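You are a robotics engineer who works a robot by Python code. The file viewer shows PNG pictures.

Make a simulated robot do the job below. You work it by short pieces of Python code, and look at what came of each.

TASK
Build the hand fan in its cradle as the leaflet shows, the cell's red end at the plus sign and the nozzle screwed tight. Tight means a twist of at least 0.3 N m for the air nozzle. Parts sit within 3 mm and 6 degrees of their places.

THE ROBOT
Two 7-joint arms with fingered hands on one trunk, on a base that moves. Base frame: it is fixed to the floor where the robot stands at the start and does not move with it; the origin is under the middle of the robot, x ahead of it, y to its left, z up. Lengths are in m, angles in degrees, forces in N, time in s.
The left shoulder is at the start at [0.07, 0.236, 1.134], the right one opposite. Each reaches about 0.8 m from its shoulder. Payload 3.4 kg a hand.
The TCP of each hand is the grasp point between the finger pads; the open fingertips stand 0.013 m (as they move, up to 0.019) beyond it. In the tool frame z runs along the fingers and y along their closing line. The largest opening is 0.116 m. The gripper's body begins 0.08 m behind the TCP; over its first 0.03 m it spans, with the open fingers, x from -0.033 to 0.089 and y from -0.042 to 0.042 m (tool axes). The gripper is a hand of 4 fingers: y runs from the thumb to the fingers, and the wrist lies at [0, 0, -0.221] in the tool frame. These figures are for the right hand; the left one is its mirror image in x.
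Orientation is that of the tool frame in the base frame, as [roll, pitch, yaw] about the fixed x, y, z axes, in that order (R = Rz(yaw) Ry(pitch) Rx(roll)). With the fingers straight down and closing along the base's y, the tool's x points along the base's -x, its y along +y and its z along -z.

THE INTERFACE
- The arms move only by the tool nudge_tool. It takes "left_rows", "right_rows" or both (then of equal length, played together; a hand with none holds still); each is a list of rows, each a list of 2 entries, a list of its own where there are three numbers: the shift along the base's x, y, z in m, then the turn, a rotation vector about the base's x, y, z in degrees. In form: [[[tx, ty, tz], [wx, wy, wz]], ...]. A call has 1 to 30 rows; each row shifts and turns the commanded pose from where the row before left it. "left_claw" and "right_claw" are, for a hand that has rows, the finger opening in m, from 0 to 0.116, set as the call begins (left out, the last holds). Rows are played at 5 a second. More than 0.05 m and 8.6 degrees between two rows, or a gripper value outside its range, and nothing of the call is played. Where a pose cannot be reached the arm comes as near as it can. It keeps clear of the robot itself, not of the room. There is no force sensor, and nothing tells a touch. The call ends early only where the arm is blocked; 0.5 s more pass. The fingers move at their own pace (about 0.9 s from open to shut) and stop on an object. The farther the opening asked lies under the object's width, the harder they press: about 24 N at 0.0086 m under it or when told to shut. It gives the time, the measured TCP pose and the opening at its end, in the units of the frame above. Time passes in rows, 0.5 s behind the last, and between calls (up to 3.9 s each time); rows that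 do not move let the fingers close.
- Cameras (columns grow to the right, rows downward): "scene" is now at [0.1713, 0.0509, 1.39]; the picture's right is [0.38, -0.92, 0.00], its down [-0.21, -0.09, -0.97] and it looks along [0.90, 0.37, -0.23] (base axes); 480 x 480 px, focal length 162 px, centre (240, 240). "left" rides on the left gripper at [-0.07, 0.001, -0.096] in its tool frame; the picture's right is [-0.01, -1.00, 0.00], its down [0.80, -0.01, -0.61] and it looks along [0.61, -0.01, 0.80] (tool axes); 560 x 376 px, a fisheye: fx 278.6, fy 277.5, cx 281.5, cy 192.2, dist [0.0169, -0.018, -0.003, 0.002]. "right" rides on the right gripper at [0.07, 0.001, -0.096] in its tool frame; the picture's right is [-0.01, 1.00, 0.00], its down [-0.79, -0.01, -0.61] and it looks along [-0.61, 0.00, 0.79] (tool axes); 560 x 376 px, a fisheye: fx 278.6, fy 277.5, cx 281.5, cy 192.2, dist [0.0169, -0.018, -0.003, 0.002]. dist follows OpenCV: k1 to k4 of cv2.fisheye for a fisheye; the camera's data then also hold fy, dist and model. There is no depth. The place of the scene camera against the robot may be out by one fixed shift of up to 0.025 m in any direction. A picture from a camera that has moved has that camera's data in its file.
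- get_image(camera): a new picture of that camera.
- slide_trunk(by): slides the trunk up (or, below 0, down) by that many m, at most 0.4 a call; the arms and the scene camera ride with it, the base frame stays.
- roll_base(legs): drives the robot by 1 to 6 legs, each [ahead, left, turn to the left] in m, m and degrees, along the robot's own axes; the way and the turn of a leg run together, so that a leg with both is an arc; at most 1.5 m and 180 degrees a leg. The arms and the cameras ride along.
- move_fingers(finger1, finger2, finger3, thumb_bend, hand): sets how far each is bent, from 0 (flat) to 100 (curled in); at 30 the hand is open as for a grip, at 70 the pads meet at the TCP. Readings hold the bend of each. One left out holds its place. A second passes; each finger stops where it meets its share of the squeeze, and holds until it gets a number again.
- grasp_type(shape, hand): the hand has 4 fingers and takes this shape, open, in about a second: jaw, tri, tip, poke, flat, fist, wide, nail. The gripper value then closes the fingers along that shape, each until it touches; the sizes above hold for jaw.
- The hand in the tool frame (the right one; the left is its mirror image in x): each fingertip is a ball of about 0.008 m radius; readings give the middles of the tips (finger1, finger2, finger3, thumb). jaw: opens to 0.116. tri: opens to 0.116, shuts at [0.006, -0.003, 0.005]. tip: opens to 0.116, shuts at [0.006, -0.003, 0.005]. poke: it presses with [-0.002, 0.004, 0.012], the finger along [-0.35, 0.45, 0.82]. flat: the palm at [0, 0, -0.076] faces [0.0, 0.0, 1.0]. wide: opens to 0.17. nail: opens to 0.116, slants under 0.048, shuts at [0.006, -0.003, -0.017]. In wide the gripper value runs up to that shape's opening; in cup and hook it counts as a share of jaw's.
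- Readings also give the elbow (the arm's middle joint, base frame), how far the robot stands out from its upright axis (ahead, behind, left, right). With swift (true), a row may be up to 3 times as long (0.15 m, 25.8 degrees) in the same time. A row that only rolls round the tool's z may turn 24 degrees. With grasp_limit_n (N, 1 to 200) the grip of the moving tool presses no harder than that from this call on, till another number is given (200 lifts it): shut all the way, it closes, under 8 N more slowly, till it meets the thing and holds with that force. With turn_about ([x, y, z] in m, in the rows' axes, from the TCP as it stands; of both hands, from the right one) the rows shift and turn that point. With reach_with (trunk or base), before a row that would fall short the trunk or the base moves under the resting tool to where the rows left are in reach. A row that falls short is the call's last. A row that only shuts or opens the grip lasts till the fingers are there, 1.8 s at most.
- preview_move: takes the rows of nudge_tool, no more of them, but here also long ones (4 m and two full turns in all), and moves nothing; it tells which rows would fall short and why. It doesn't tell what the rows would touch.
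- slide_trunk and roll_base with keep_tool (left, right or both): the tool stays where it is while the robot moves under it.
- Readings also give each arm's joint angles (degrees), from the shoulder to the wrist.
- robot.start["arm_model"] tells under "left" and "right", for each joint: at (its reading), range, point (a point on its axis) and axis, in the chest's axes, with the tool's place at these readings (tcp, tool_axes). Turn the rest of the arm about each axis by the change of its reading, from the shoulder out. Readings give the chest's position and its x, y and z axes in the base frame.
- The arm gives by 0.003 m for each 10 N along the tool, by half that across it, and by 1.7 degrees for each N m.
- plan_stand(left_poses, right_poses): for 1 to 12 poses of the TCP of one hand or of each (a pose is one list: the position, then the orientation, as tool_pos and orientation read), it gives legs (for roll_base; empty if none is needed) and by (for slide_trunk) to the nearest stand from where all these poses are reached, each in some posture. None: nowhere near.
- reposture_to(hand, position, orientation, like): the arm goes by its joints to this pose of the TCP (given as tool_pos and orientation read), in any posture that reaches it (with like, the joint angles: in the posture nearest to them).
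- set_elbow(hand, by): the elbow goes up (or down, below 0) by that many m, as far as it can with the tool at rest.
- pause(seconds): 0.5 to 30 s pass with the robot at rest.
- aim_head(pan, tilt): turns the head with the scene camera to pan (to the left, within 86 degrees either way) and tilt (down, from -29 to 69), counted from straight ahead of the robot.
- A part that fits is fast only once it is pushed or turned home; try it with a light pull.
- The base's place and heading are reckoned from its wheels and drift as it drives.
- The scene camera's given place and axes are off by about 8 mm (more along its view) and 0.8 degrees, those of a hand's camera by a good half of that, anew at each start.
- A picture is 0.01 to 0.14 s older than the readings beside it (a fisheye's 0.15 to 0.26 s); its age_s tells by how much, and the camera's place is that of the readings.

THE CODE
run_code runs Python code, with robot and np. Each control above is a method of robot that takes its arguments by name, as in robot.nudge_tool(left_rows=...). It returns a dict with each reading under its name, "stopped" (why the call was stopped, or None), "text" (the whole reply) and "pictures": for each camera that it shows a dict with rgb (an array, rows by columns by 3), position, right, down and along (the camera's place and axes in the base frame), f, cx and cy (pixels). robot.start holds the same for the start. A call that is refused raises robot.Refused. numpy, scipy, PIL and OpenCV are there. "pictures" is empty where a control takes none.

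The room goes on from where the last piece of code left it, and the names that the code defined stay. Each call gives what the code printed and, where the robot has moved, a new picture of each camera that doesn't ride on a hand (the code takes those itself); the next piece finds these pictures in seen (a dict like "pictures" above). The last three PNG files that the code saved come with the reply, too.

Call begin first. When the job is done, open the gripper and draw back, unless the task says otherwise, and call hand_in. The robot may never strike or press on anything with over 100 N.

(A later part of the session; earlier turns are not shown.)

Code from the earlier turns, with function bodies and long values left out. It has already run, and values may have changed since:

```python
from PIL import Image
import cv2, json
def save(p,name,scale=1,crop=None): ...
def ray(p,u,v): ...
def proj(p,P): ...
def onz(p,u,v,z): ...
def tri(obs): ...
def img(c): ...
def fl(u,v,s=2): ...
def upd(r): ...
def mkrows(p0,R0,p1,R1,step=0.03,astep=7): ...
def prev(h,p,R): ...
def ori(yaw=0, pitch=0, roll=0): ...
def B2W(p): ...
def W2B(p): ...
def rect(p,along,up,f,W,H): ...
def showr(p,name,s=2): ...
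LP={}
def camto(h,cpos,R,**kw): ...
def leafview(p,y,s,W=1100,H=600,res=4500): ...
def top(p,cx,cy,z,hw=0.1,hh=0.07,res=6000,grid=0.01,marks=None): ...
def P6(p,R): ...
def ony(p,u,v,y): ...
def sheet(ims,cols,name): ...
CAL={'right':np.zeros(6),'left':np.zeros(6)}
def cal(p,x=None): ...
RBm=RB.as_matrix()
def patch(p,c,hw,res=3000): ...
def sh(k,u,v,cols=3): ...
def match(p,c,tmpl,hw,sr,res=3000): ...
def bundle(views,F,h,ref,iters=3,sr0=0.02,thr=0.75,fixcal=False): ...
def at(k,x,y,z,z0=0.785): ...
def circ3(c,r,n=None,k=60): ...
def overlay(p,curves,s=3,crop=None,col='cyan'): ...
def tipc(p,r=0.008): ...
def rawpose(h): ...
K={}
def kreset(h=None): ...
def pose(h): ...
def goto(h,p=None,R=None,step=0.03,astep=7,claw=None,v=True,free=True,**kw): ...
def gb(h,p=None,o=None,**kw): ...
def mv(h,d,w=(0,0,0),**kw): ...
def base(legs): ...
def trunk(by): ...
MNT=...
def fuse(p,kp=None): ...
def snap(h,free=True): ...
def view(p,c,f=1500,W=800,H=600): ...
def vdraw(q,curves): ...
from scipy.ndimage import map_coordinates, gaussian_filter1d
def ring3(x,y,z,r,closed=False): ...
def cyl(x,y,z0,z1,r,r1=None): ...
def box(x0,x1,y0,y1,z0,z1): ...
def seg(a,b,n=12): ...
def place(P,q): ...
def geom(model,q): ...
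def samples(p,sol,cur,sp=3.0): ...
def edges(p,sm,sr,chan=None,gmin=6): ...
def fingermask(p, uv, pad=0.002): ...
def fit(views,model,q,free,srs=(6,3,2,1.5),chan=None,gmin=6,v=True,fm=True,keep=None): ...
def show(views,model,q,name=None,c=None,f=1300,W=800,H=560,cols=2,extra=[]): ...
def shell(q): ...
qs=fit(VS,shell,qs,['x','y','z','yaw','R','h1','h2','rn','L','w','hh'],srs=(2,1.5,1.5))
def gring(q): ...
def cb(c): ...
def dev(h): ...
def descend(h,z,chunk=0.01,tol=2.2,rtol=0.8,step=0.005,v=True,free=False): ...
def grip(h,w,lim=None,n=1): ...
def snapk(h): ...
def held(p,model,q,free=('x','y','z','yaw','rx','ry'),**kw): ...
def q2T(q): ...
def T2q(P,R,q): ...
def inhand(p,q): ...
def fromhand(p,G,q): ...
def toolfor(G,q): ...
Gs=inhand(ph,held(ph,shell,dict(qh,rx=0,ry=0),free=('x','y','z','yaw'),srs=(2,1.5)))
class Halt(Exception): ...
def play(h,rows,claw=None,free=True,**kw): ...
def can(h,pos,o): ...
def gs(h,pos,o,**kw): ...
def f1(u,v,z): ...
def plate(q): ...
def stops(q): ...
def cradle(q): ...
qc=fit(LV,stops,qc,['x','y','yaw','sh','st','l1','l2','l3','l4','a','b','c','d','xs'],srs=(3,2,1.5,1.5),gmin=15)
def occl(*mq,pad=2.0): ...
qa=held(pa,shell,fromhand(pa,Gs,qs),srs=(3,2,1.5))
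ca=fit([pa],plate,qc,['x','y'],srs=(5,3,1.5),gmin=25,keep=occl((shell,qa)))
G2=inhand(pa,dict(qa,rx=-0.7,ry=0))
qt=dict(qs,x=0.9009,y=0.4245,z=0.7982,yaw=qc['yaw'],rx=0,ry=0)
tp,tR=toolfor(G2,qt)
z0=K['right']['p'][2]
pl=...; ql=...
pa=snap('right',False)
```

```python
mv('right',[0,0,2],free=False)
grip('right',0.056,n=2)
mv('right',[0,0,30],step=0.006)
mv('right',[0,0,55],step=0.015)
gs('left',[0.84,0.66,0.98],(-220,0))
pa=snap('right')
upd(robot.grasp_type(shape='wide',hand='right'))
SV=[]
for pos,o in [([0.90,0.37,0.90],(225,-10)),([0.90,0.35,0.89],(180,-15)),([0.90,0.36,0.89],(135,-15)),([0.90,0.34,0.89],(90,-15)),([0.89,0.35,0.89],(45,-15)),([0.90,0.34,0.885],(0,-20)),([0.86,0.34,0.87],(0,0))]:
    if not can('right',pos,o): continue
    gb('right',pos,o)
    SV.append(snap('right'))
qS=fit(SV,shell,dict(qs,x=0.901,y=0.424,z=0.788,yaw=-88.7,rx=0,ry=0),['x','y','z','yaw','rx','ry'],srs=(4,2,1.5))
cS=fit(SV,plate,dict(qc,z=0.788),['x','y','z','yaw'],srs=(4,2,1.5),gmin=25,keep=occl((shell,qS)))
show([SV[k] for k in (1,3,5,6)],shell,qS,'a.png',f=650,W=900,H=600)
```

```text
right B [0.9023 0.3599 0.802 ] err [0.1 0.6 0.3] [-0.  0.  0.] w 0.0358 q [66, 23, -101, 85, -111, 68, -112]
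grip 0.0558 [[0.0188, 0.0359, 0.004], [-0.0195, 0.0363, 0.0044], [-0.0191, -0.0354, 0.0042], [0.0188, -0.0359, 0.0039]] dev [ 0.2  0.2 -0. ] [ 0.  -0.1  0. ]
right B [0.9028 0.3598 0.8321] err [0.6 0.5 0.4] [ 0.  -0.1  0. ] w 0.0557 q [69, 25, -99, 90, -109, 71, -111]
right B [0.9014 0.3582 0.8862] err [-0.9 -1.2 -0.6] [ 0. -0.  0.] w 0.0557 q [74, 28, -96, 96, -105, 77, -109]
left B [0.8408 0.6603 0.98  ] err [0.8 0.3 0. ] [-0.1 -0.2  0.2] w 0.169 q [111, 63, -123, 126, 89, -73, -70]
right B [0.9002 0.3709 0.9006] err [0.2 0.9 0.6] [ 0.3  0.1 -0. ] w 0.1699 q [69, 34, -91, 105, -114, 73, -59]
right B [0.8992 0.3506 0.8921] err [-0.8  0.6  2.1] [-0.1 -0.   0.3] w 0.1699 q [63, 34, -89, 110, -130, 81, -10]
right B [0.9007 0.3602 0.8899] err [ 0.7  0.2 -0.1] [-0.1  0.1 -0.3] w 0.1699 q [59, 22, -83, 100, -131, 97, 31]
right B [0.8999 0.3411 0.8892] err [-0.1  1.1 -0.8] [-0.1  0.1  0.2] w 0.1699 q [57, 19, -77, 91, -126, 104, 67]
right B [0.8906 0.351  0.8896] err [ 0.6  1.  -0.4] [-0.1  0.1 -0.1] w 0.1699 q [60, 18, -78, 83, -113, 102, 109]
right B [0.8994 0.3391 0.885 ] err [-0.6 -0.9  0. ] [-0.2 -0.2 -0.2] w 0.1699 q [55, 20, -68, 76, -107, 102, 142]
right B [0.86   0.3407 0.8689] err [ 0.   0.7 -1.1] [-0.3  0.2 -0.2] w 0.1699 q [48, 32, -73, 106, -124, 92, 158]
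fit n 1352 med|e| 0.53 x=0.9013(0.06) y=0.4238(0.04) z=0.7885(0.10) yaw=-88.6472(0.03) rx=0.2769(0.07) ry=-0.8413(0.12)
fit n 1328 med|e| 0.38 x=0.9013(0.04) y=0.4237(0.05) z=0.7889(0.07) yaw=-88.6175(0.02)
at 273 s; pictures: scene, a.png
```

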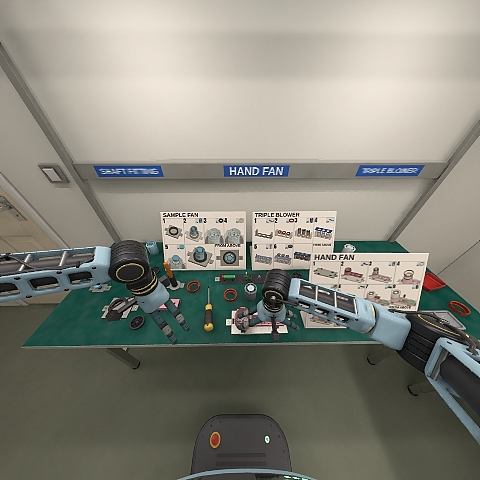

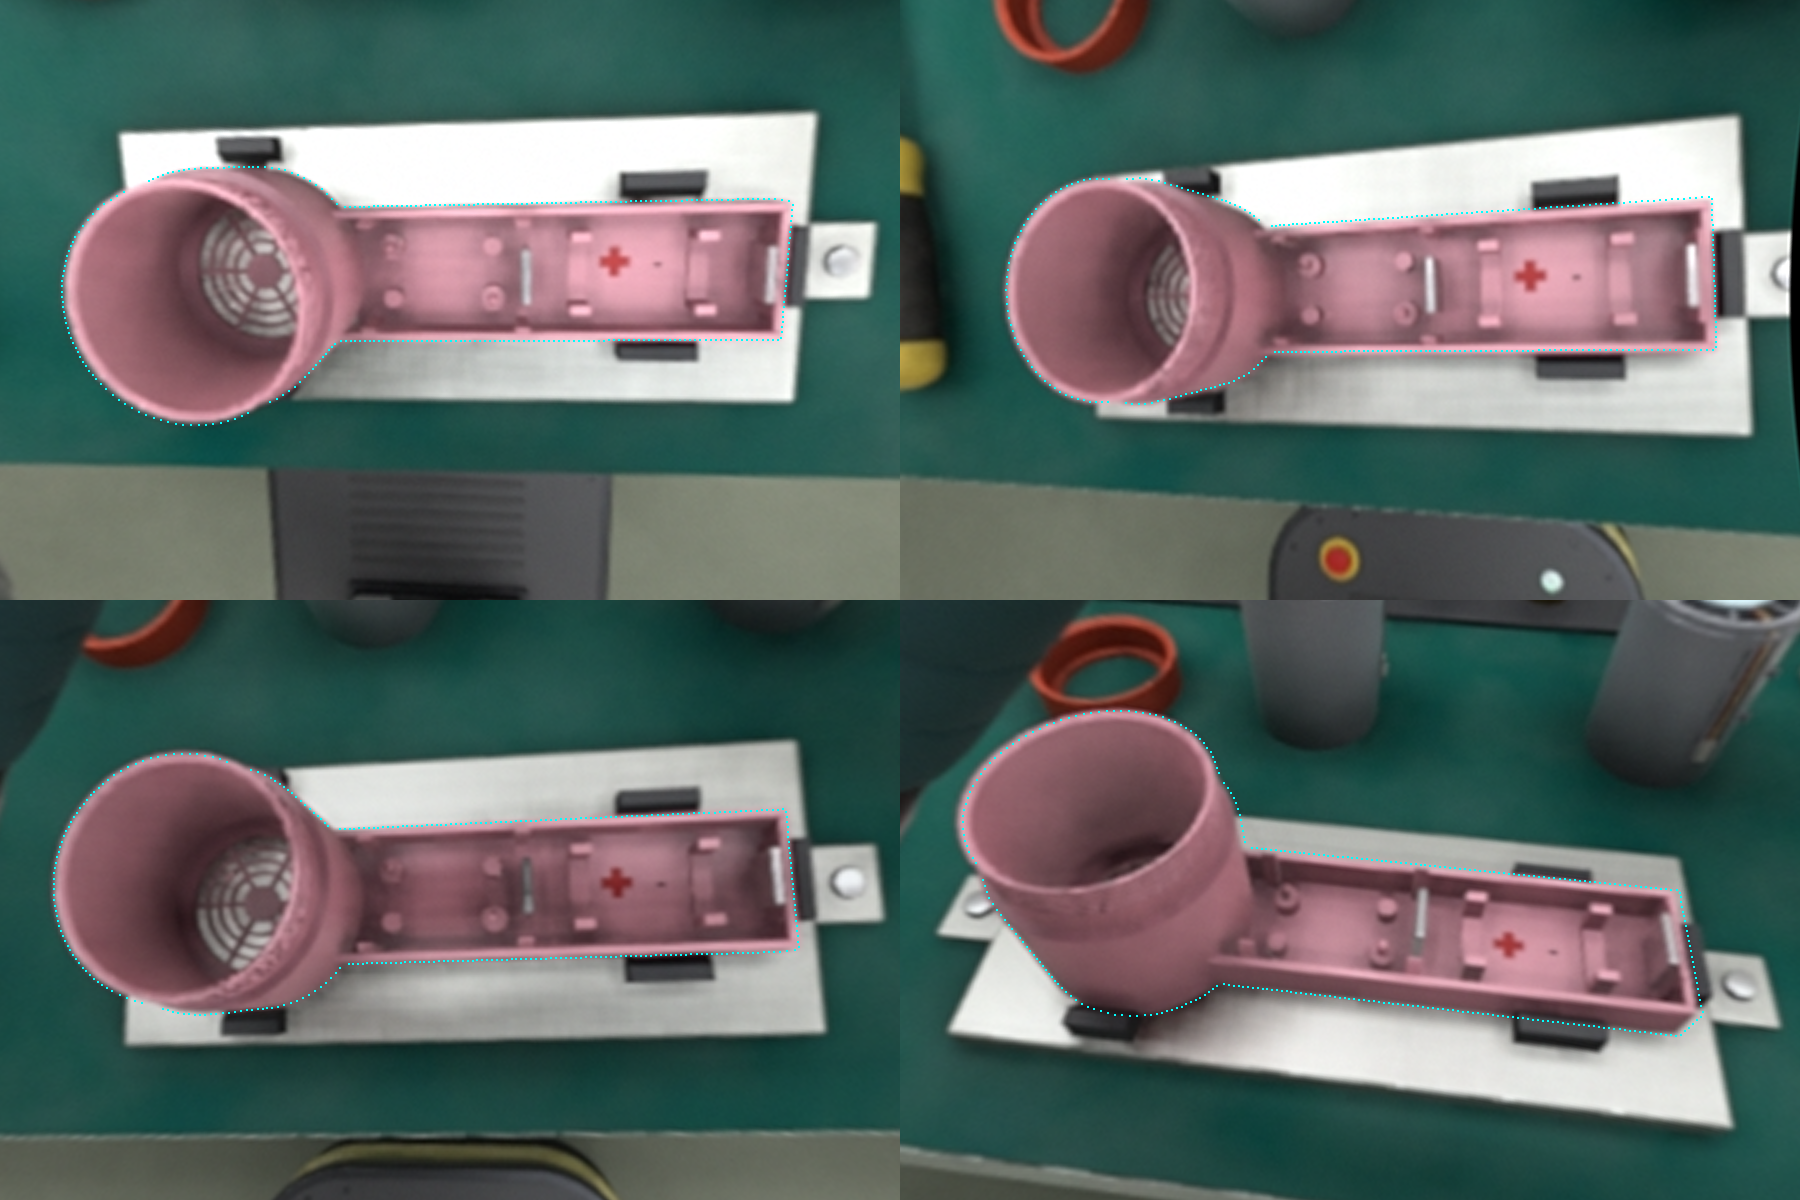

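```python
CAM={h:MNT[h][0]+CAL[h][:3] for h in MNT}
def camb(h,c,o,**kw):
    R=ori(*o); return gs(h,W2B(B2W(c)-R.apply(CAM[h])),o,**kw)
gs('right',[0.86,0.36,0.92],(0,0))
camb('right',[0.9013,0.4238,0.975],(0,-15))
pz=snap('right')
camb('right',[0.8813,0.4238,0.975],(0,-15))
pz2=snap('right')
sheet([top(pz,0.9013,0.4238,0.795,0.045,0.045,8000,0.01,marks=[(0.9013,0.4238,0.0225)]),top(pz2,0.9013,0.4238,0.795,0.045,0.045,8000,0.01)],2,'a.png')
Image.fromarray(leafview(LP[0][0],-0.095,0.215,W=1300,H=1100,res=12000)).save('b.png')
```

```text
right B [0.8584 0.361  0.9208] err [-1.6  1.   0.8] [ 0.2 -0.2  0.3] w 0.1699 q [52, 29, -70, 109, -120, 99, 161]
right B [0.9374 0.4194 0.8706] err [ 1.5  0.4 -1.5] [-0.2  0.3 -0.1] w 0.1699 q [60, 2, -70, 54, -113, 95, 139]
right B [0.9139 0.4199 0.871 ] err [-2.1  0.8 -1.1] [ 0.1 -0.4 -0.2] w 0.1699 q [57, 6, -71, 64, -113, 96, 144]
at 277 s; pictures: scene, a.png, b.png
```

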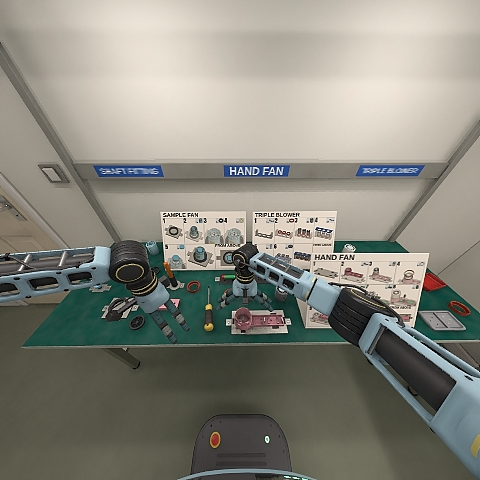

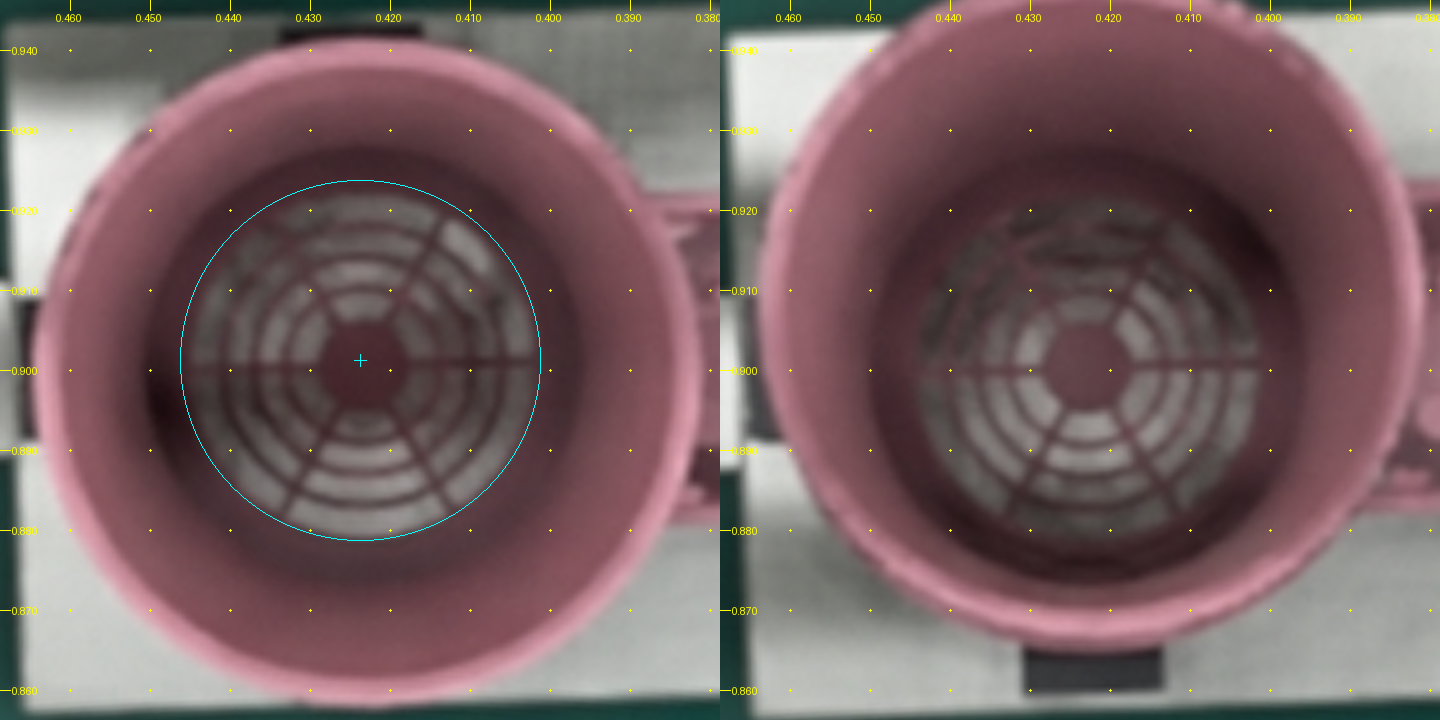

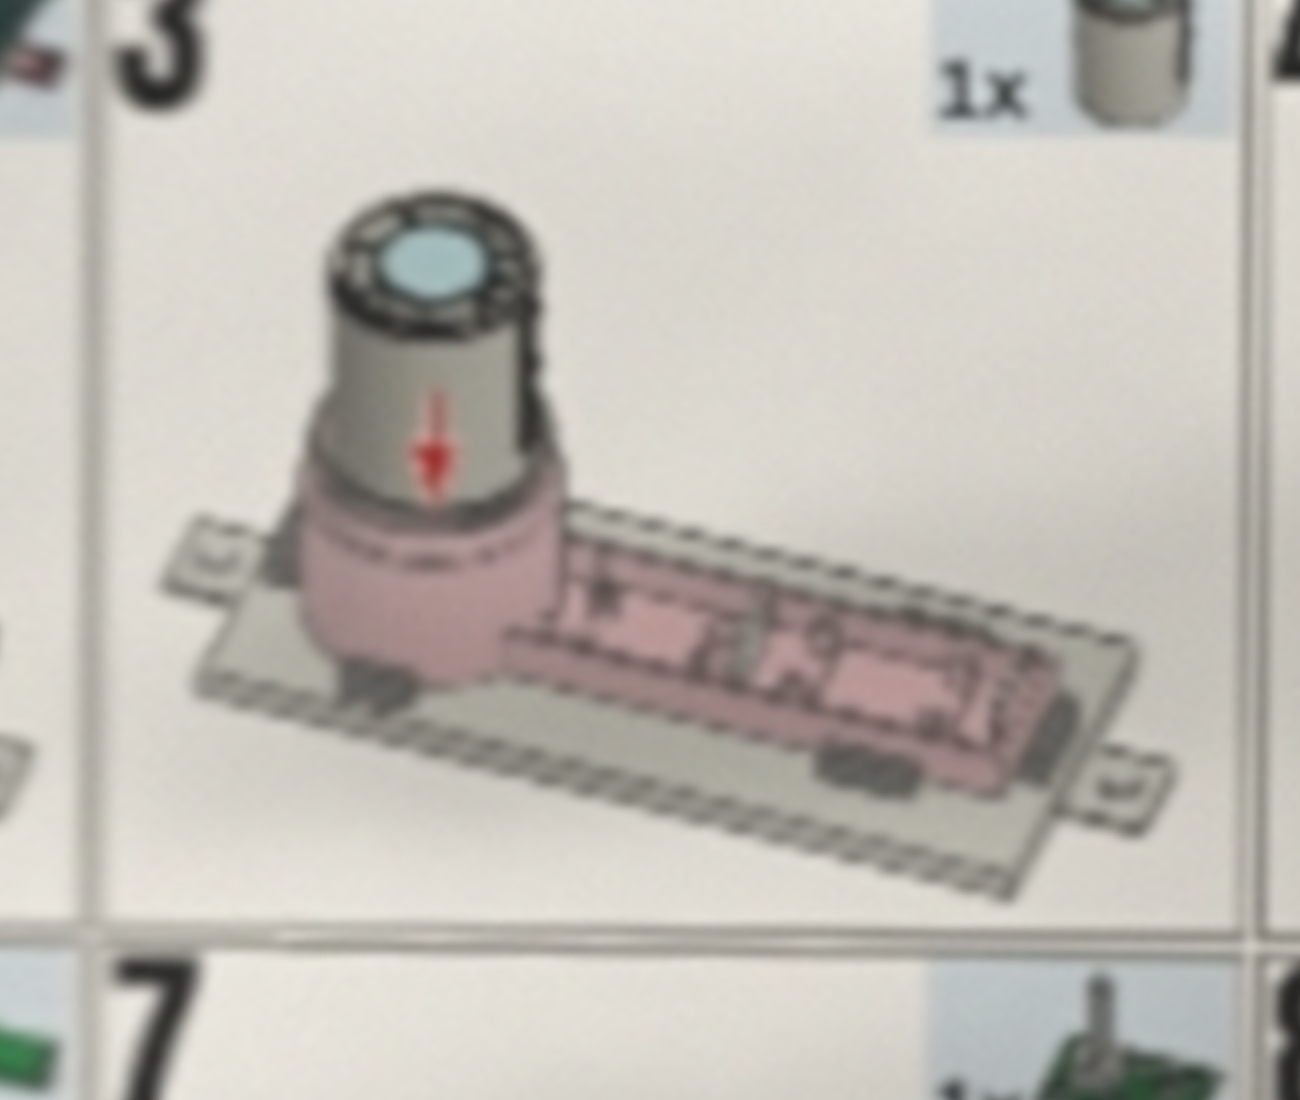

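```python
gs('right',[0.88,0.38,0.95],(20,0))
gs('right',[0.82,0.20,1.15],(30,0))
gs('left',[0.78,0.80,1.20],(-180,-15))
base([[0,-0.50,0]])
print(W2B(pose('right')[0]),W2B(pose('left')[0]))
base([[0.27,0,0]])
print(W2B(pose('right')[0]),W2B(pose('left')[0]))
p=snap('right'); showr(p,'a.png')
```

```text
right B [0.8803 0.3793 0.9513] err [ 0.3 -0.7  1.3] [0.  0.  0.2] w 0.1699 q [59, 25, -71, 103, -116, 100, 142]
right B [0.8198 0.1989 1.1524] err [-0.2 -1.1  2.4] [ 0.1 -0.1  0.3] w 0.1699 q [88, 65, -64, 127, -74, 109, 125]
left B [0.7793 0.8015 1.1994] err [-0.7  1.5 -0.6] [-0.1 -0.  -0. ] w 0.169 q [142, 100, -102, 132, 102, -112, -55]
base [ 0.4625 -0.0858  0.    ] 7.8 stands [0.432, 0.263, 0.575, 0.542]
[ 0.8222 -0.3085  1.1515] [0.7794 0.2931 1.1997]
base [ 0.7376 -0.08    0.    ] 7.9 stands [0.432, 0.263, 0.575, 0.542]
[ 1.0969 -0.3022  1.1518] [1.0533 0.2989 1.2005]
at 292 s; pictures: scene, a.png
```

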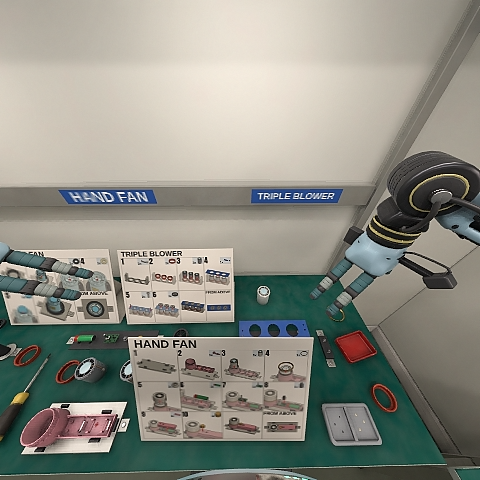

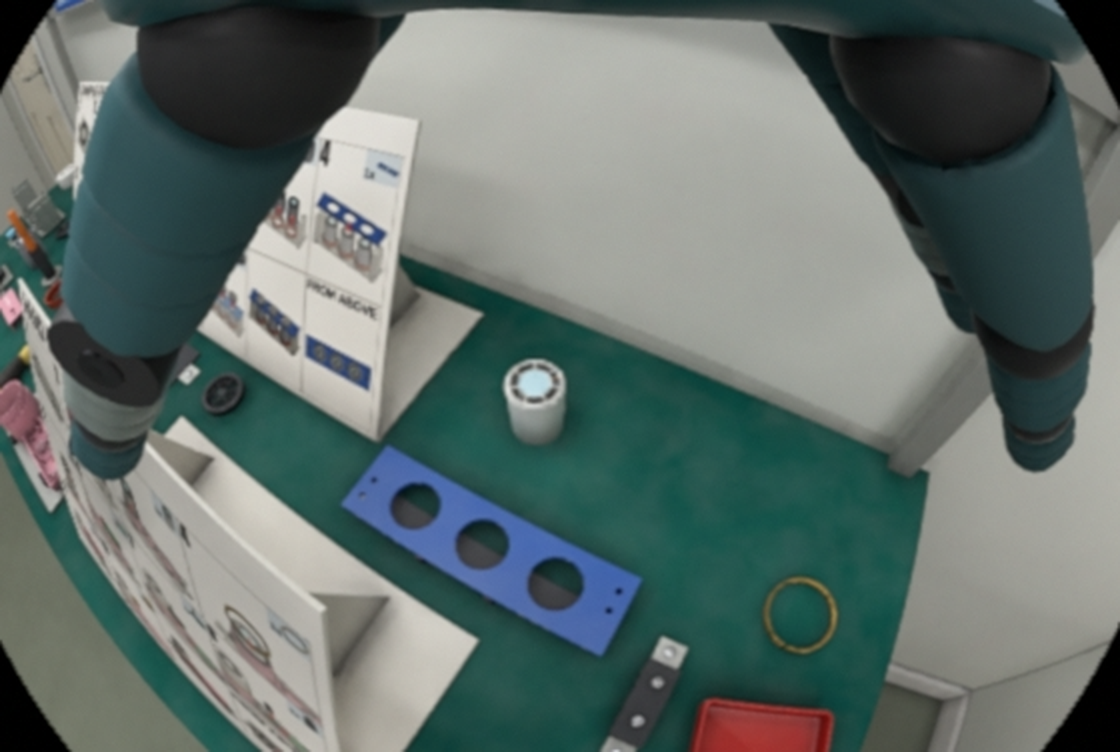

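```python
m0=W2B(onz(p,*fl(537,420),0.78)); print(m0, W2B(onz(p,*fl(377,440),0.78)),W2B(onz(p,*fl(483,314),0.78)))
gs('right',[1.18,-0.31,1.08],(40,0))
MV=[]
for pos,o in [([1.22,-0.28,0.93],(45,0)),([1.27,-0.29,0.87],(90,5)),([1.28,-0.21,0.92],(90,-15)),([1.31,-0.25,0.88],(130,0))]:
    if not can('right',pos,o): continue
    if pos[0]>1.3: upd(robot.grasp_type(shape='jaw',hand='right'))
    gb('right',pos,o)
    MV.append(snap('right'))
def motor(q): return [cyl(0,0,0,q['h'],q['R'])],[]
qm=fit(MV,motor,dict(x=m0[0],y=m0[1],z=0.780,h=0.07,R=0.0235),['x','y','h','R'],srs=(12,8,4,2,1.5))
qm=fit(MV,motor,qm,['x','y','z','h','R'],srs=(2,1.5))
show(MV,motor,qm,'a.png',f=1000,W=700,H=700)
```

```text
[ 1.2821 -0.1626  0.78  ] [ 1.1805 -0.0389  0.78  ] [ 1.3724 -0.0344  0.78  ]
right B [ 1.1786 -0.3137  1.0804] err [-1.4 -3.7  0.4] [-0.1  0.3 -0. ] w 0.1699 q [80, 59, -70, 112, -90, 102, 103]
right B [ 1.2207 -0.2782  0.9274] err [ 0.7  1.8 -2.6] [-0.2  0.1  0.1] w 0.1699 q [67, 47, -79, 98, -106, 86, 95]
right B [ 1.2693 -0.2896  0.8725] err [-0.7  0.4  2.5] [0.1 0.1 0. ] w 0.1699 q [65, 41, -82, 77, -101, 74, 37]
right B [ 1.2808 -0.2096  0.9203] err [0.8 0.4 0.3] [ 0.2 -0.1 -0.4] w 0.1699 q [75, 18, -89, 69, -110, 92, 52]
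right B [ 1.3097 -0.2491  0.879 ] err [-0.3  0.9 -1. ] [0.1 0.1 0.2] w 0.1155 q [71, 26, -86, 62, -102, 77, -3]
fit n 309 med|e| 0.69 x=1.2771(0.07) y=-0.1652(0.16) h=0.0694(0.18) R=0.0251(0.07)
fit n 310 med|e| 0.51 x=1.2772(0.07) y=-0.1659(0.14) z=0.7847(0.34) h=0.0651(0.35) R=0.0253(0.07)
at 303 s; pictures: scene, a.png
```

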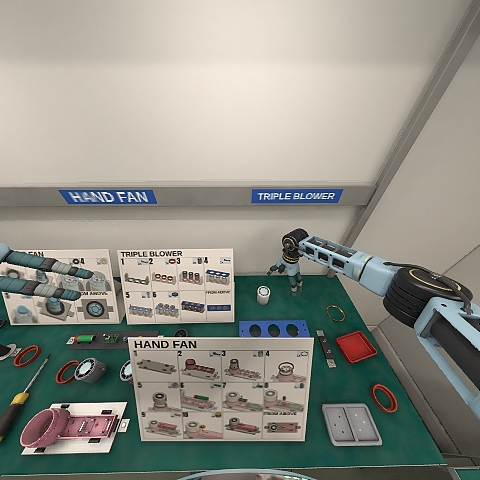

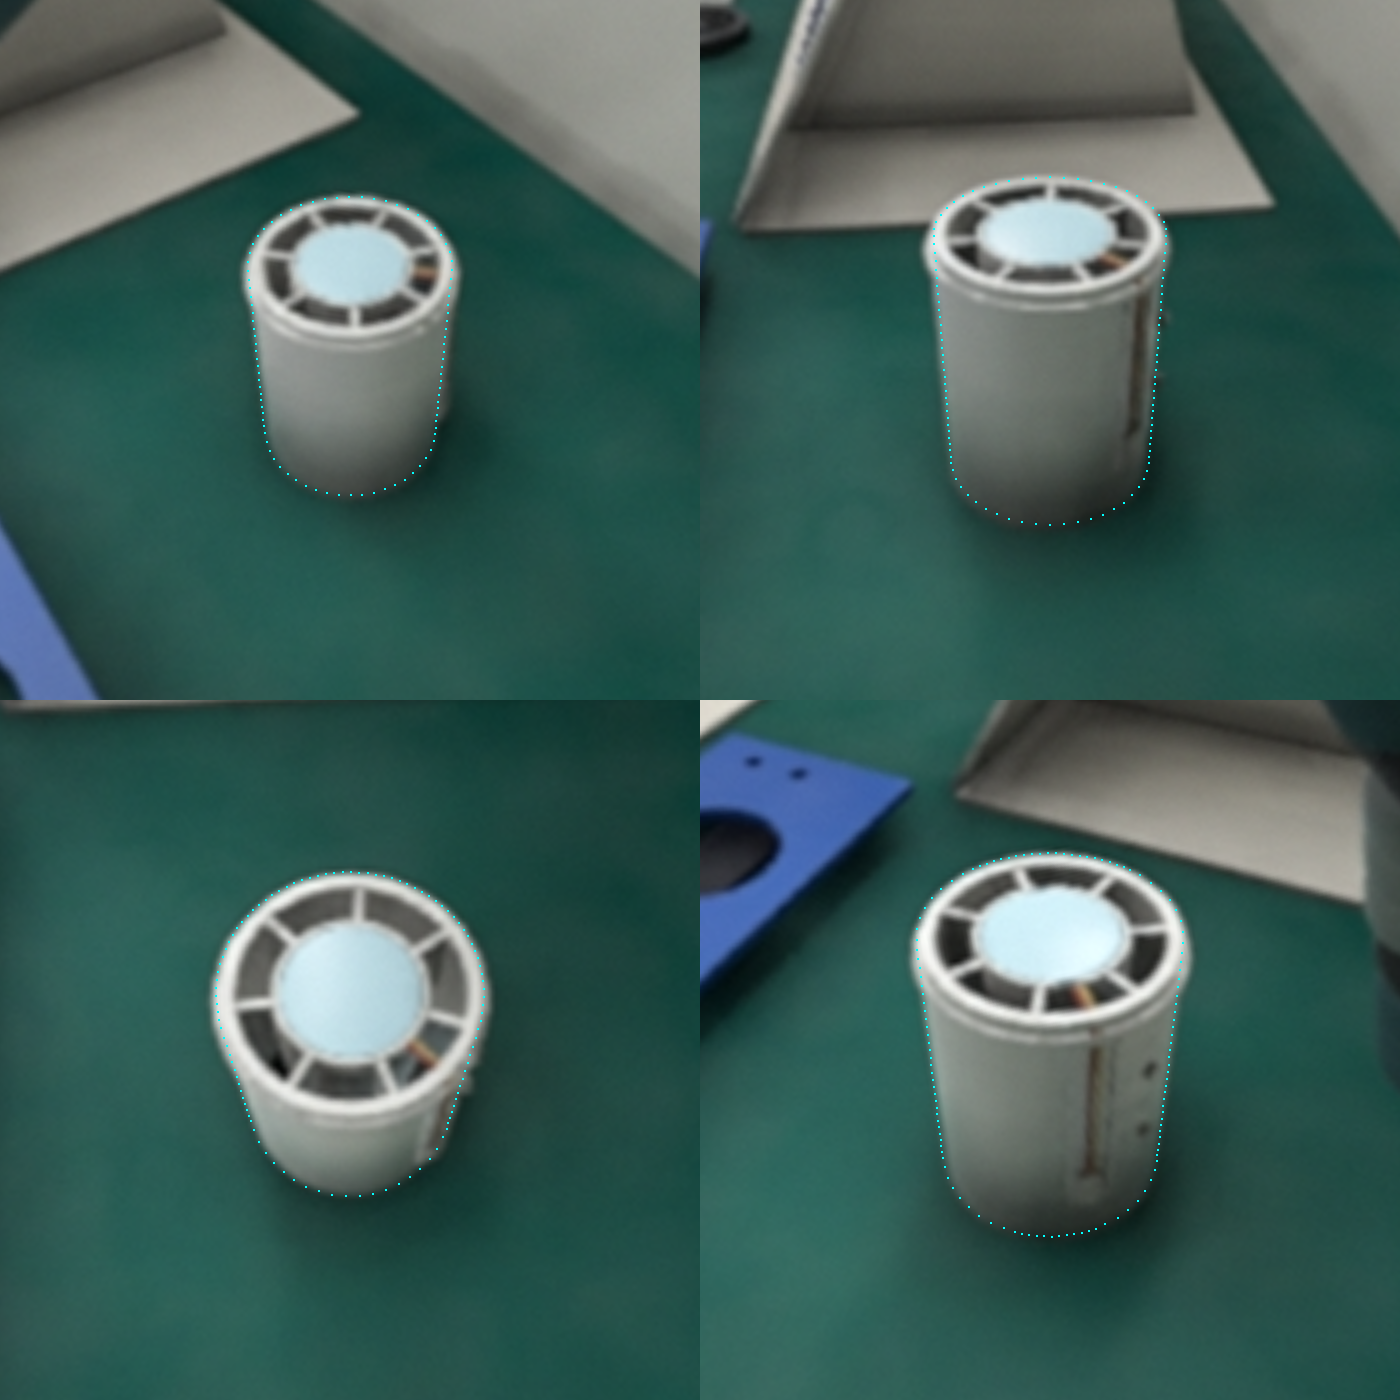

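```python
def motor(q): return [cyl(0,0,0,q['h'],q['R']),cyl(0,0,q['h']-0.004,q['h']-0.001,q['Rl'])],[ring3(0,0,q['h'],q['ri'],True)]
qm=fit(MV,motor,dict(qm,z=0.7805,h=0.069,R=0.025,Rl=0.0265,ri=0.022),['x','y','h','R','Rl','ri'],srs=(2,1.5,1.5))
ims=[]
for p in MV:
    im=top(p,qm['x'],qm['y'],qm['z']+qm['h'],0.035,0.035,9000,0.01,marks=[(qm['x'],qm['y'],qm['Rl']),(qm['x'],qm['y'],0.014)]); ims.append(im)
sheet(ims,2,'a.png')
def polar(p,q,z,r0,r1,n=360):
    t=np.radians(np.arange(n)*360/n); rr=np.linspace(r0,r1,8)
    P=np.stack([q['x']+rr[:,None]*np.cos(t),q['y']+rr[:,None]*np.sin(t),np.full((8,n),z)],-1)@RBm.T
    m=proj(p,P).astype(np.float32)
    return cv2.remap(np.asarray(p['rgb']),m[...,0]-0.5,m[...,1]-0.5,cv2.INTER_LINEAR).astype(float).mean(0)
def spokes(p,q):
    a=polar(p,q,q['z']+q['h'],0.0165,0.0205); t=np.radians(np.arange(360))
    ph=np.degrees(np.angle((a[:,2]*np.exp(7j*t)).sum()))/7
    w=gaussian_filter1d(a[:,0]-a[:,2],3,mode='wrap').argmax()
    return ph%(360/7),w
for p in MV: print(spokes(p,qm))
```

```text
fit n 424 med|e| 0.38 x=1.2772(0.05) y=-0.1657(0.09) h=0.0687(0.10) R=0.0248(0.08) Rl=0.0261(0.10) ri=0.0220(0.05)
(np.float64(32.58966907224717), np.int64(316))
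(np.float64(32.11453028213787), np.int64(313))
(np.float64(33.001279433499946), np.int64(315))
(np.float64(32.85221174210271), np.int64(315))
at 303 s; pictures: a.png
```

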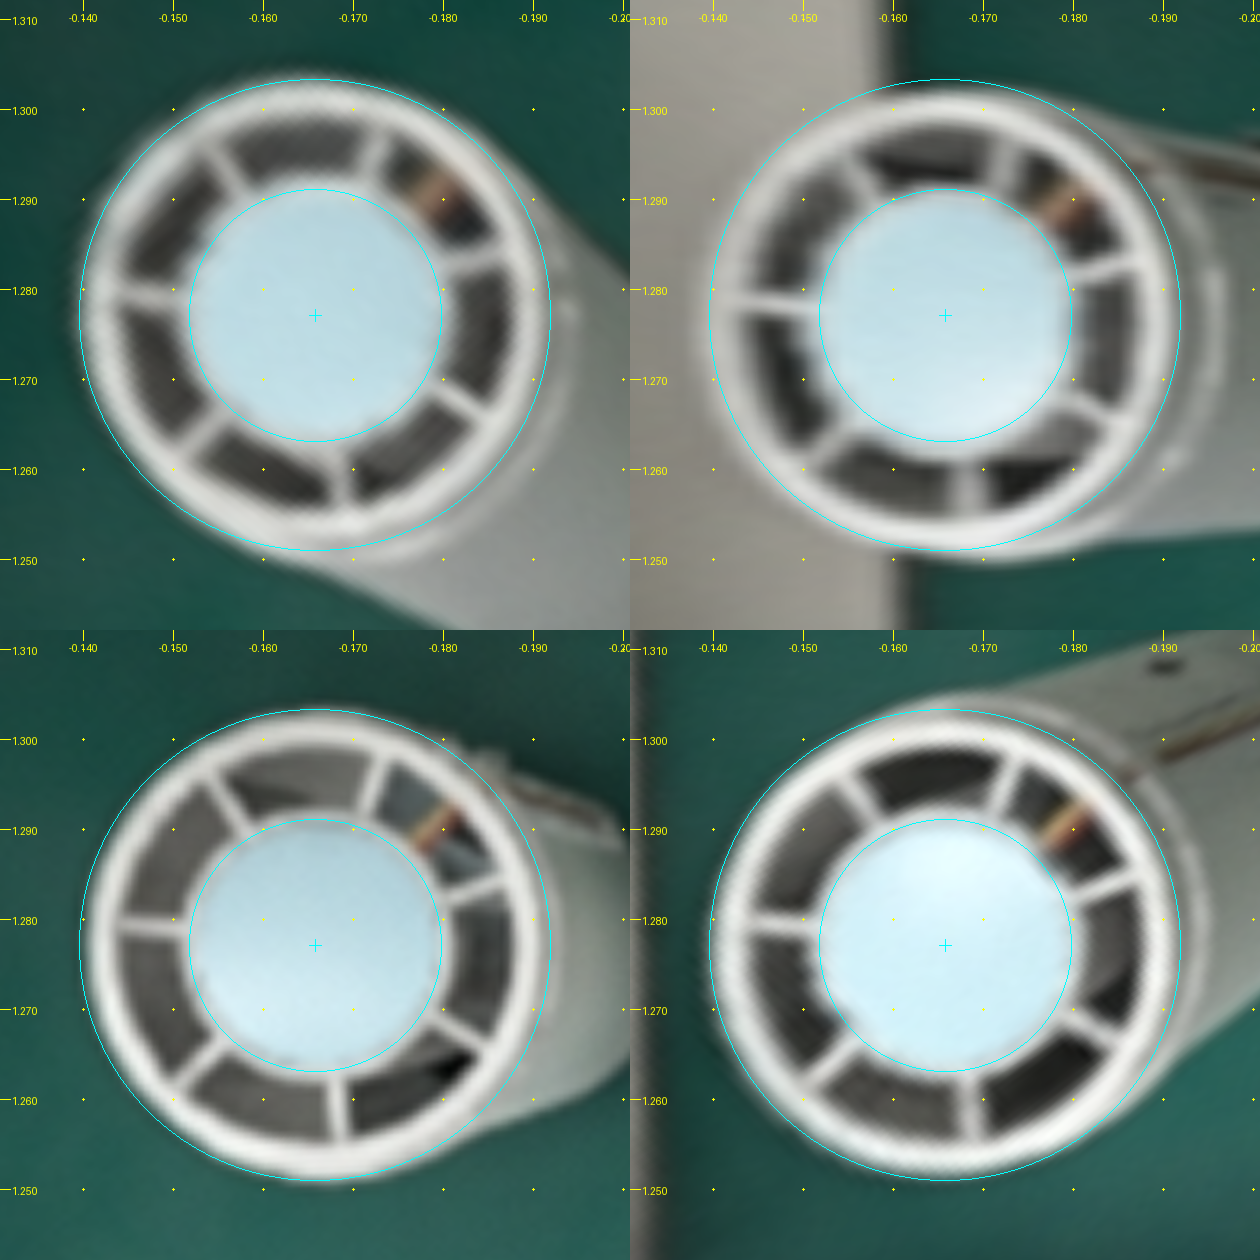

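```python
qm['yaw']=-44.6
gs('right',[qm['x'],qm['y']-0.03,0.90],(135.4,0),claw=0.07)
gs('right',[qm['x'],qm['y'],0.885],(135.4,0))
pa=snap('right')
q1=fit([pa],motor,qm,['x','y'],srs=(5,2,1.5))
show([pa],motor,q1,'a.png',f=600,W=800,H=700,cols=1)
```

```text
right B [ 1.2748 -0.1959  0.8995] err [-2.4 -0.2 -0.5] [-0.1 -0.1 -0.1] w 0.0685 q [72, 26, -87, 73, -104, 80, 4]
right B [ 1.2772 -0.1668  0.8843] err [ 0.  -1.1 -0.7] [-0.1  0.1 -0.1] w 0.0698 q [71, 20, -88, 68, -104, 79, 5]
fit n 155 med|e| 0.35 x=1.2767(0.05) y=-0.1666(0.05)
at 306 s; pictures: scene, a.png
```

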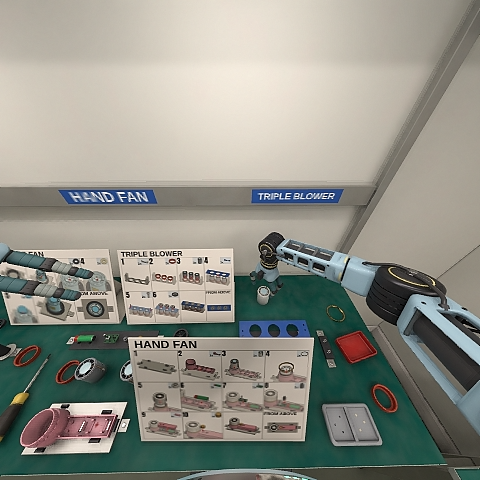

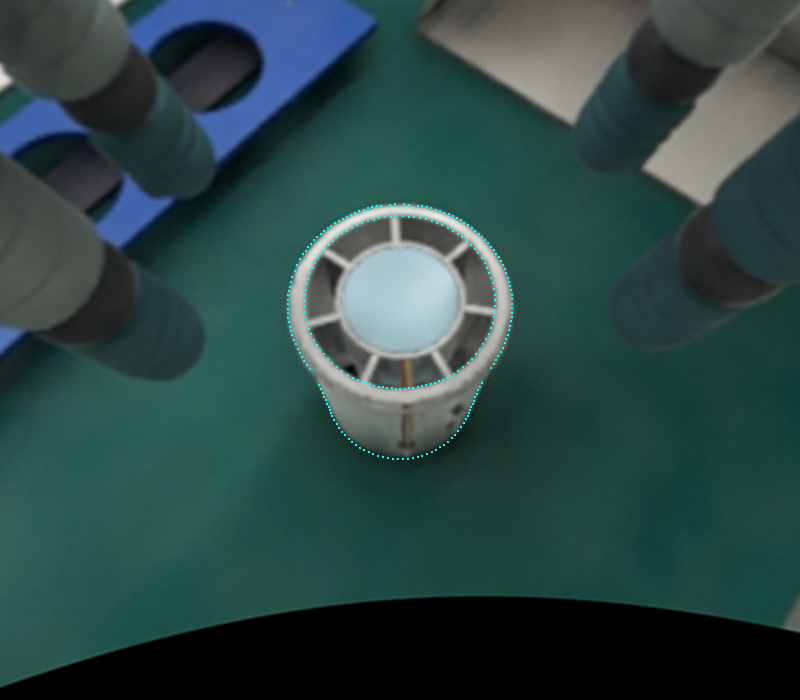

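```python
gb('right',[1.277,-0.166,0.862],(135.4,0),step=0.006,claw=0.056)
pa=snap('right')
q1=fit([pa],motor,qm,['x','y','z'],srs=(4,2,1.5))
e=np.array([q1['x'],q1['y']])-W2B(pa['tp'])[:2]; print('off',e*1000)
if np.linalg.norm(e)<0.003:
    mv('right',[e[0]*700,e[1]*700,0])
    descend('right',0.8480,chunk=0.007)
    grip('right',0.0,lim=15,n=3)
    pg=snap('right'); qg=held(pg,motor,qm,free=('x','y','z','rx','ry'),srs=(3,2,1.5))
    mv('right',[0,0,15],step=0.004)
    ph=snap('right'); qh=held(ph,motor,dict(qg,z=qg['z']+0.015),free=('x','y','z','rx','ry'),srs=(3,2,1.5))
    show([pg,ph],motor,qh,'a.png',f=600,W=800,H=700)
    print(spokes(ph,qh))
```

```text
right B [ 1.2791 -0.166   0.8601] err [ 2.1 -0.  -1.9] [-0.1  0.1 -0.1] w 0.0548 q [69, 18, -88, 65, -105, 76, 3]
fit n 167 med|e| 0.47 x=1.2774(0.07) y=-0.1665(0.07) z=0.7802(0.19)
off [-0.8603 -0.4502]
right B [ 1.277  -0.1675  0.8603] err [ 0.2 -1.2 -1.3] [ 0. -0.  0.] w 0.0552 q [69, 18, -88, 65, -105, 76, 4]
  z 0.8544 dev [-0.3 -0.1 -0.3] [-0.1  0.1  0. ] w 0.0552
  z 0.8480 dev [-0.3 -0.8 -0.1] [-0.1  0.1 -0.1] w 0.0552
grip 0.0356 [[0.0187, 0.0252, 0.0036], [-0.0193, 0.0252, 0.0037], [-0.0187, -0.025, 0.0051], [0.0191, -0.0232, 0.0042]] dev [-0.3 -0.8 -0.2] [-0.1  0.1 -0.1]
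fit n 110 med|e| 0.23 x=1.2768(0.12) y=-0.1666(0.12) z=0.7807(0.14) rx=0.4670(0.10) ry=-0.0486(0.11)
right B [ 1.2775 -0.1652  0.8645] err [0.6 1.3 1.5] [ 0.  -0.  -0.1] w 0.0352 q [69, 19, -88, 66, -105, 77, 4]
fit n 103 med|e| 0.19 x=1.2772(0.10) y=-0.1657(0.13) z=0.7965(0.13) rx=0.4433(0.11) ry=-0.1843(0.10)
(np.float64(31.969121405830187), np.int64(313))
at 314 s; pictures: scene, a.png
```

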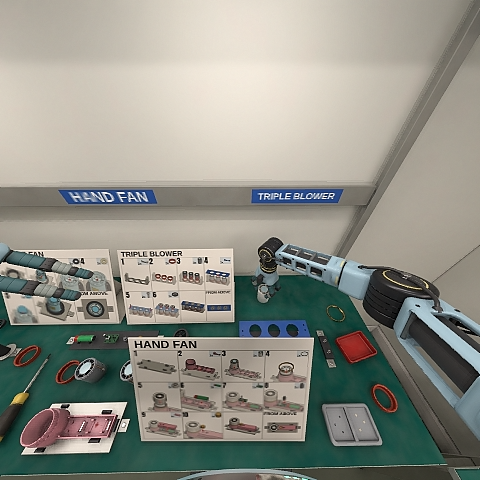

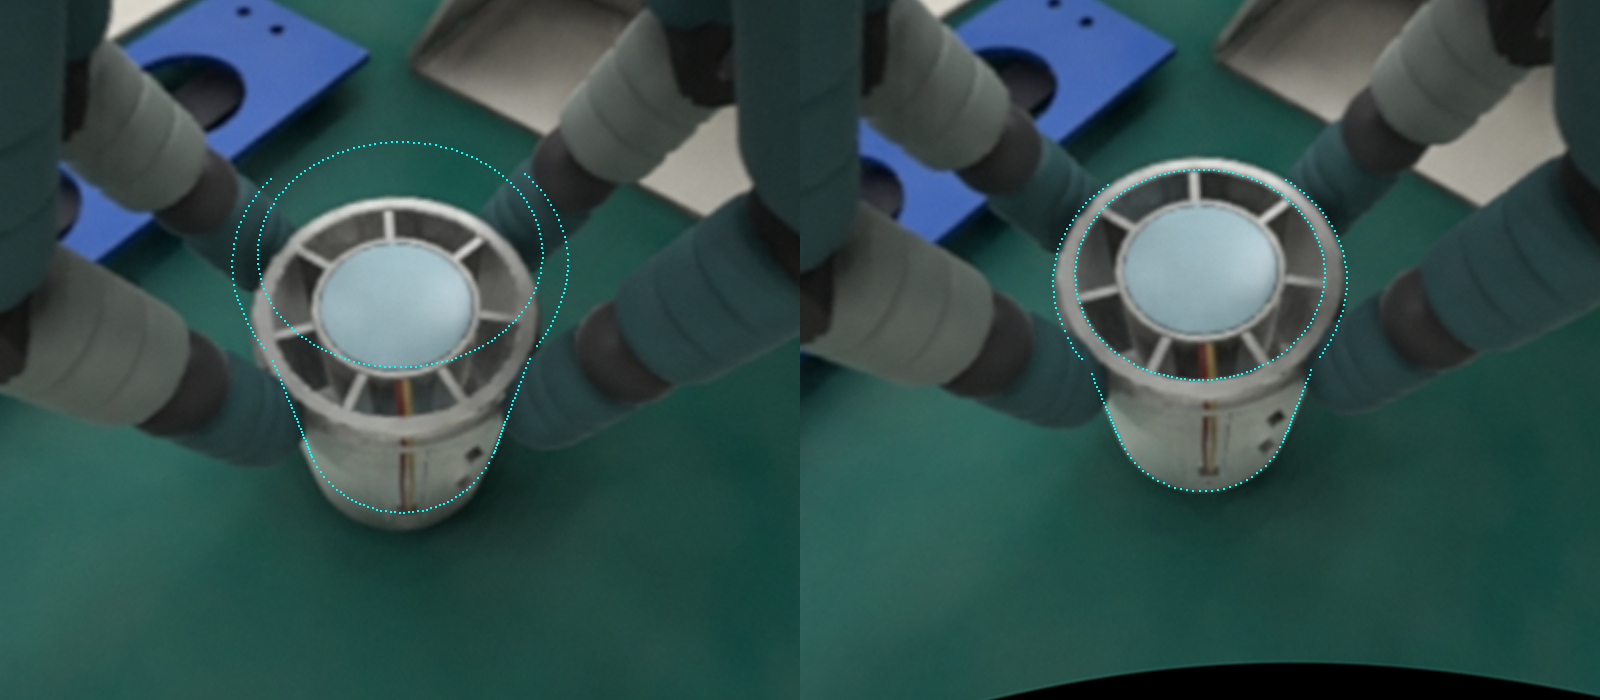

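```python
qh['yaw']=-45.2
Gm=inhand(ph,qh); print(Gm[0])
gs('right',[1.25,-0.20,0.96],(120,0),step=0.015)
gs('right',[1.11,-0.30,1.15],(91,0),step=0.02)
base([[-0.27,0,0]])
base([[0,0.51,0]])
print(W2B(pose('right')[0]),W2B(pose('left')[0]))
gs('left',[0.84,0.62,1.0],(-200,0))
gs('left',[0.86,0.47,0.93],(-225,10))
l1=snap('left')
gs('left',[0.86,0.53,0.89],(-255,5))
l2=snap('left')
def locate(views,q0,srs=(14,9,5,3,2,1.5),extra=()):
    # the plate first (wide search), then the shell
    c=dict(qc,x=q0['x'],y=q0['y'],z=q0['z'],yaw=q0['yaw'])
    c=fit(views,plate,c,['x','y','yaw'],srs=srs,gmin=25,keep=occl((shell,q0),*extra,pad=6))
    s=dict(q0,x=c['x'],y=c['y'],yaw=c['yaw'],rx=0,ry=0)
    c=fit(views,plate,c,['x','y','z','yaw'] if len(views)>1 else ['x','y','yaw'],srs=(3,2,1.5),gmin=25,keep=occl((shell,s),*extra))
    s=dict(q0,x=c['x'],y=c['y'],z=c['z'],yaw=c['yaw'],rx=0,ry=0)
    return c,s
cL,sL=locate([l1,l2],dict(qS,z=0.7863))
show([l1,l2],cradle,cL,'a.png',f=600,W=800,H=600)
```

```text
[ 0.0001 -0.0003  0.0673]
right B [ 1.2498 -0.2006  0.9599] err [-0.2 -0.6 -0.1] [-0.3 -0.2  0.4] w 0.0356 q [76, 32, -83, 87, -101, 88, 25]
right B [ 1.1121 -0.3006  1.1512] err [ 2.1 -0.6  1.2] [ 0.2 -0.2 -0. ] w 0.0358 q [90, 63, -67, 124, -76, 108, 63]
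base [ 0.452 -0.089  0.   ] 8.0 stands [0.433, 0.263, 0.575, 0.538]
base [0.4453 0.4367 0.    ] 8.8 stands [0.433, 0.263, 0.575, 0.538]
[0.8247 0.2229 1.1505] [0.76   0.8185 1.2   ]
left B [0.8386 0.6183 0.999 ] err [-1.4 -1.7 -1. ] [0.3 0.3 0.2] w 0.169 q [112, 49, -120, 121, 95, -71, -43]
left B [0.8612 0.4698 0.9309] err [ 1.2 -0.2  0.9] [-0.2  0.2 -0.1] w 0.169 q [96, 10, -115, 89, 102, -74, -62]
left B [0.8599 0.5298 0.891 ] err [-0.1 -0.2  1. ] [-0.1  0.2  0. ] w 0.169 q [95, 22, -121, 100, 89, -65, -89]
fit n 228 med|e| 0.16 x=0.8946(0.07) y=0.4309(0.08) yaw=-88.1739(0.05)
fit n 246 med|e| 0.18 x=0.8946(0.08) y=0.4310(0.12) z=0.7865(0.21) yaw=-88.1639(0.05)
at 335 s; pictures: scene, a.png
```

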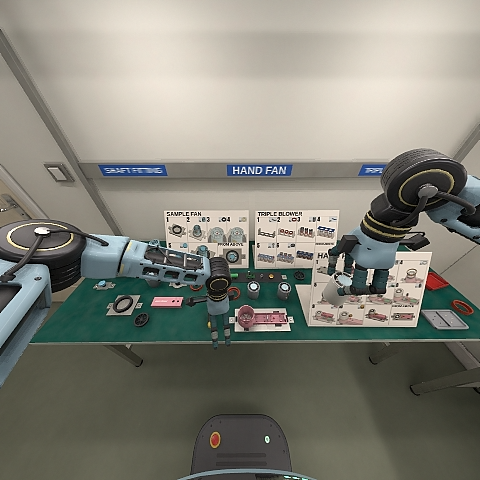

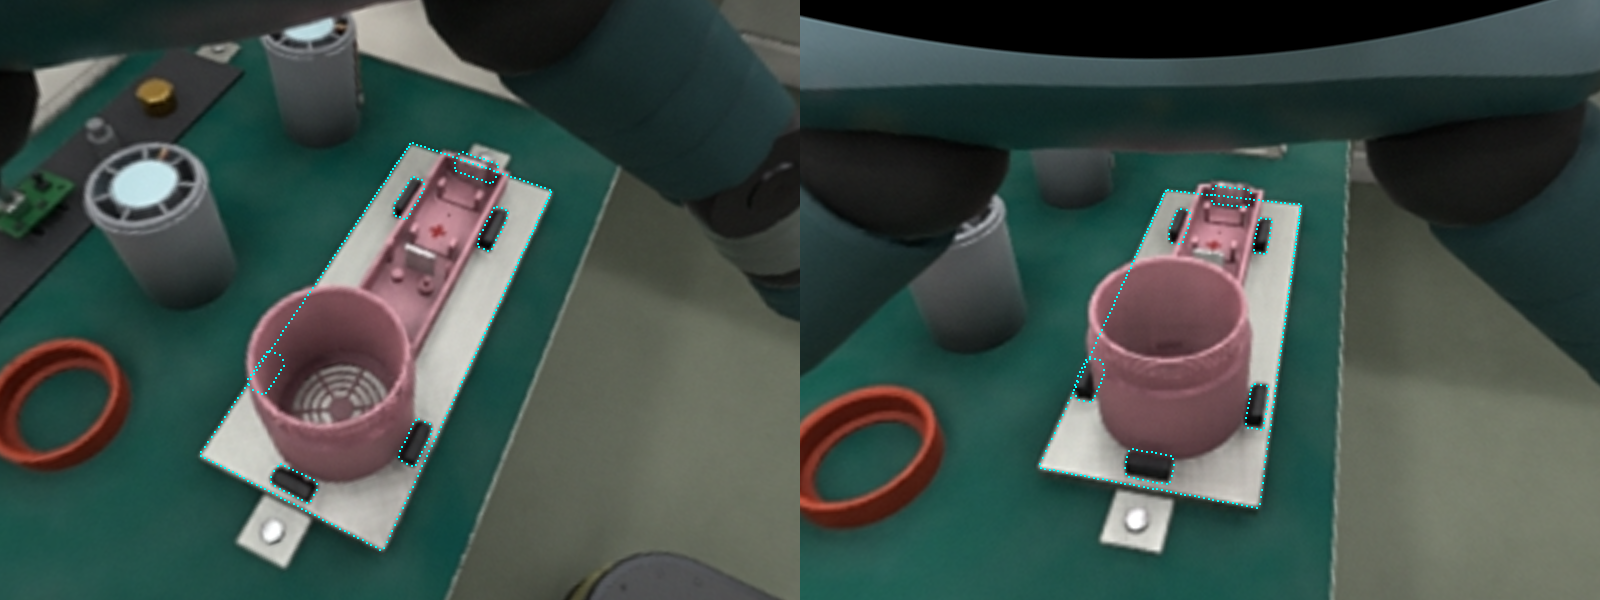

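```python
gs('left',[0.80,0.56,0.90],(-225,-5))
sR=dict(sL,z=0.7888)
qt=dict(qm,x=sR['x'],y=sR['y'],z=sR['z']+0.0562+0.012,yaw=sR['yaw'],rx=0,ry=0)
tp,tR=toolfor(Gm,qt); print(W2B(tp))
gs('right',[0.87,0.34,1.02],tR,step=0.02)
gs('right',W2B(tp)+[0,-0.05,0.02],tR,step=0.015)
pa0=snap('right'); qa0=held(pa0,motor,fromhand(pa0,Gm,qm),free=('x','y','z','rx','ry'),srs=(3,2,1.5))
s0=fit([pa0],shell,sR,['x','y','yaw'],srs=(3,2,1.5),keep=occl((motor,qa0)))
gs('right',W2B(tp),tR,step=0.01)
pa=snap('right');pl=snap('left')
qa=held(pa,motor,fromhand(pa,Gm,qm),free=('x','y','z','rx','ry'),srs=(3,2,1.5))
s1=fit([pa],shell,sR,['x','y'],srs=(3,2,1.5),keep=occl((motor,qa)))
ql=fit([pl],motor,dict(qa,z=qa['z']-0.0023),['x','y'],srs=(3,2,1.5))
sl=fit([pl],shell,sL,['x','y'],srs=(3,2,1.5),keep=occl((motor,ql)))
sheet(show([pa0,pa],shell,s1,f=550,W=800,H=600,c=[sR['x'],sR['y']-0.02,0.85])+show([pl],motor,ql,f=900,W=800,H=600)+show([pl],shell,sl,f=900,W=800,H=600),2,'a.png')
```

```text
left B [0.8003 0.5612 0.9006] err [0.3 1.2 0.6] [-0.1 -0.1 -0.2] w 0.169 q [100, 39, -126, 125, 74, -57, -48]
[0.8949 0.4313 0.9243]
right B [0.8702 0.3379 1.0191] err [ 0.2 -2.1 -0.9] [ 0.2 -0.1 -0.1] w 0.0358 q [79, 39, -80, 111, -96, 95, 71]
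right B [0.8941 0.3798 0.9445] err [-0.8 -1.5  0.2] [-0.   0.2 -0. ] w 0.0358 q [73, 28, -86, 98, -104, 88, 68]
fit n 106 med|e| 0.17 x=0.8936(0.10) y=0.3811(0.10) z=0.8770(0.12) rx=0.8150(0.09) ry=0.2946(0.10)
fit n 8 med|e| 0.39 x=0.8914(3.78) y=0.5543(24.72) yaw=-87.5069(25.00)
right B [0.8932 0.432  0.924 ] err [-1.7  0.7 -0.3] [-0.   0.2 -0. ] w 0.036 q [72, 18, -87, 90, -106, 87, 71]
fit n 109 med|e| 0.18 x=0.8929(0.10) y=0.4323(0.11) z=0.8574(0.13) rx=0.7366(0.09) ry=0.2663(0.10)
fit n 55 med|e| 0.25 x=0.8942(0.07) y=0.4303(0.21)
fit n 74 med|e| 0.39 x=0.8949(0.17) y=0.4303(0.22)
fit n 80 med|e| 0.33 x=0.8949(0.16) y=0.4293(0.26)
at 344 s; pictures: scene, a.png
```

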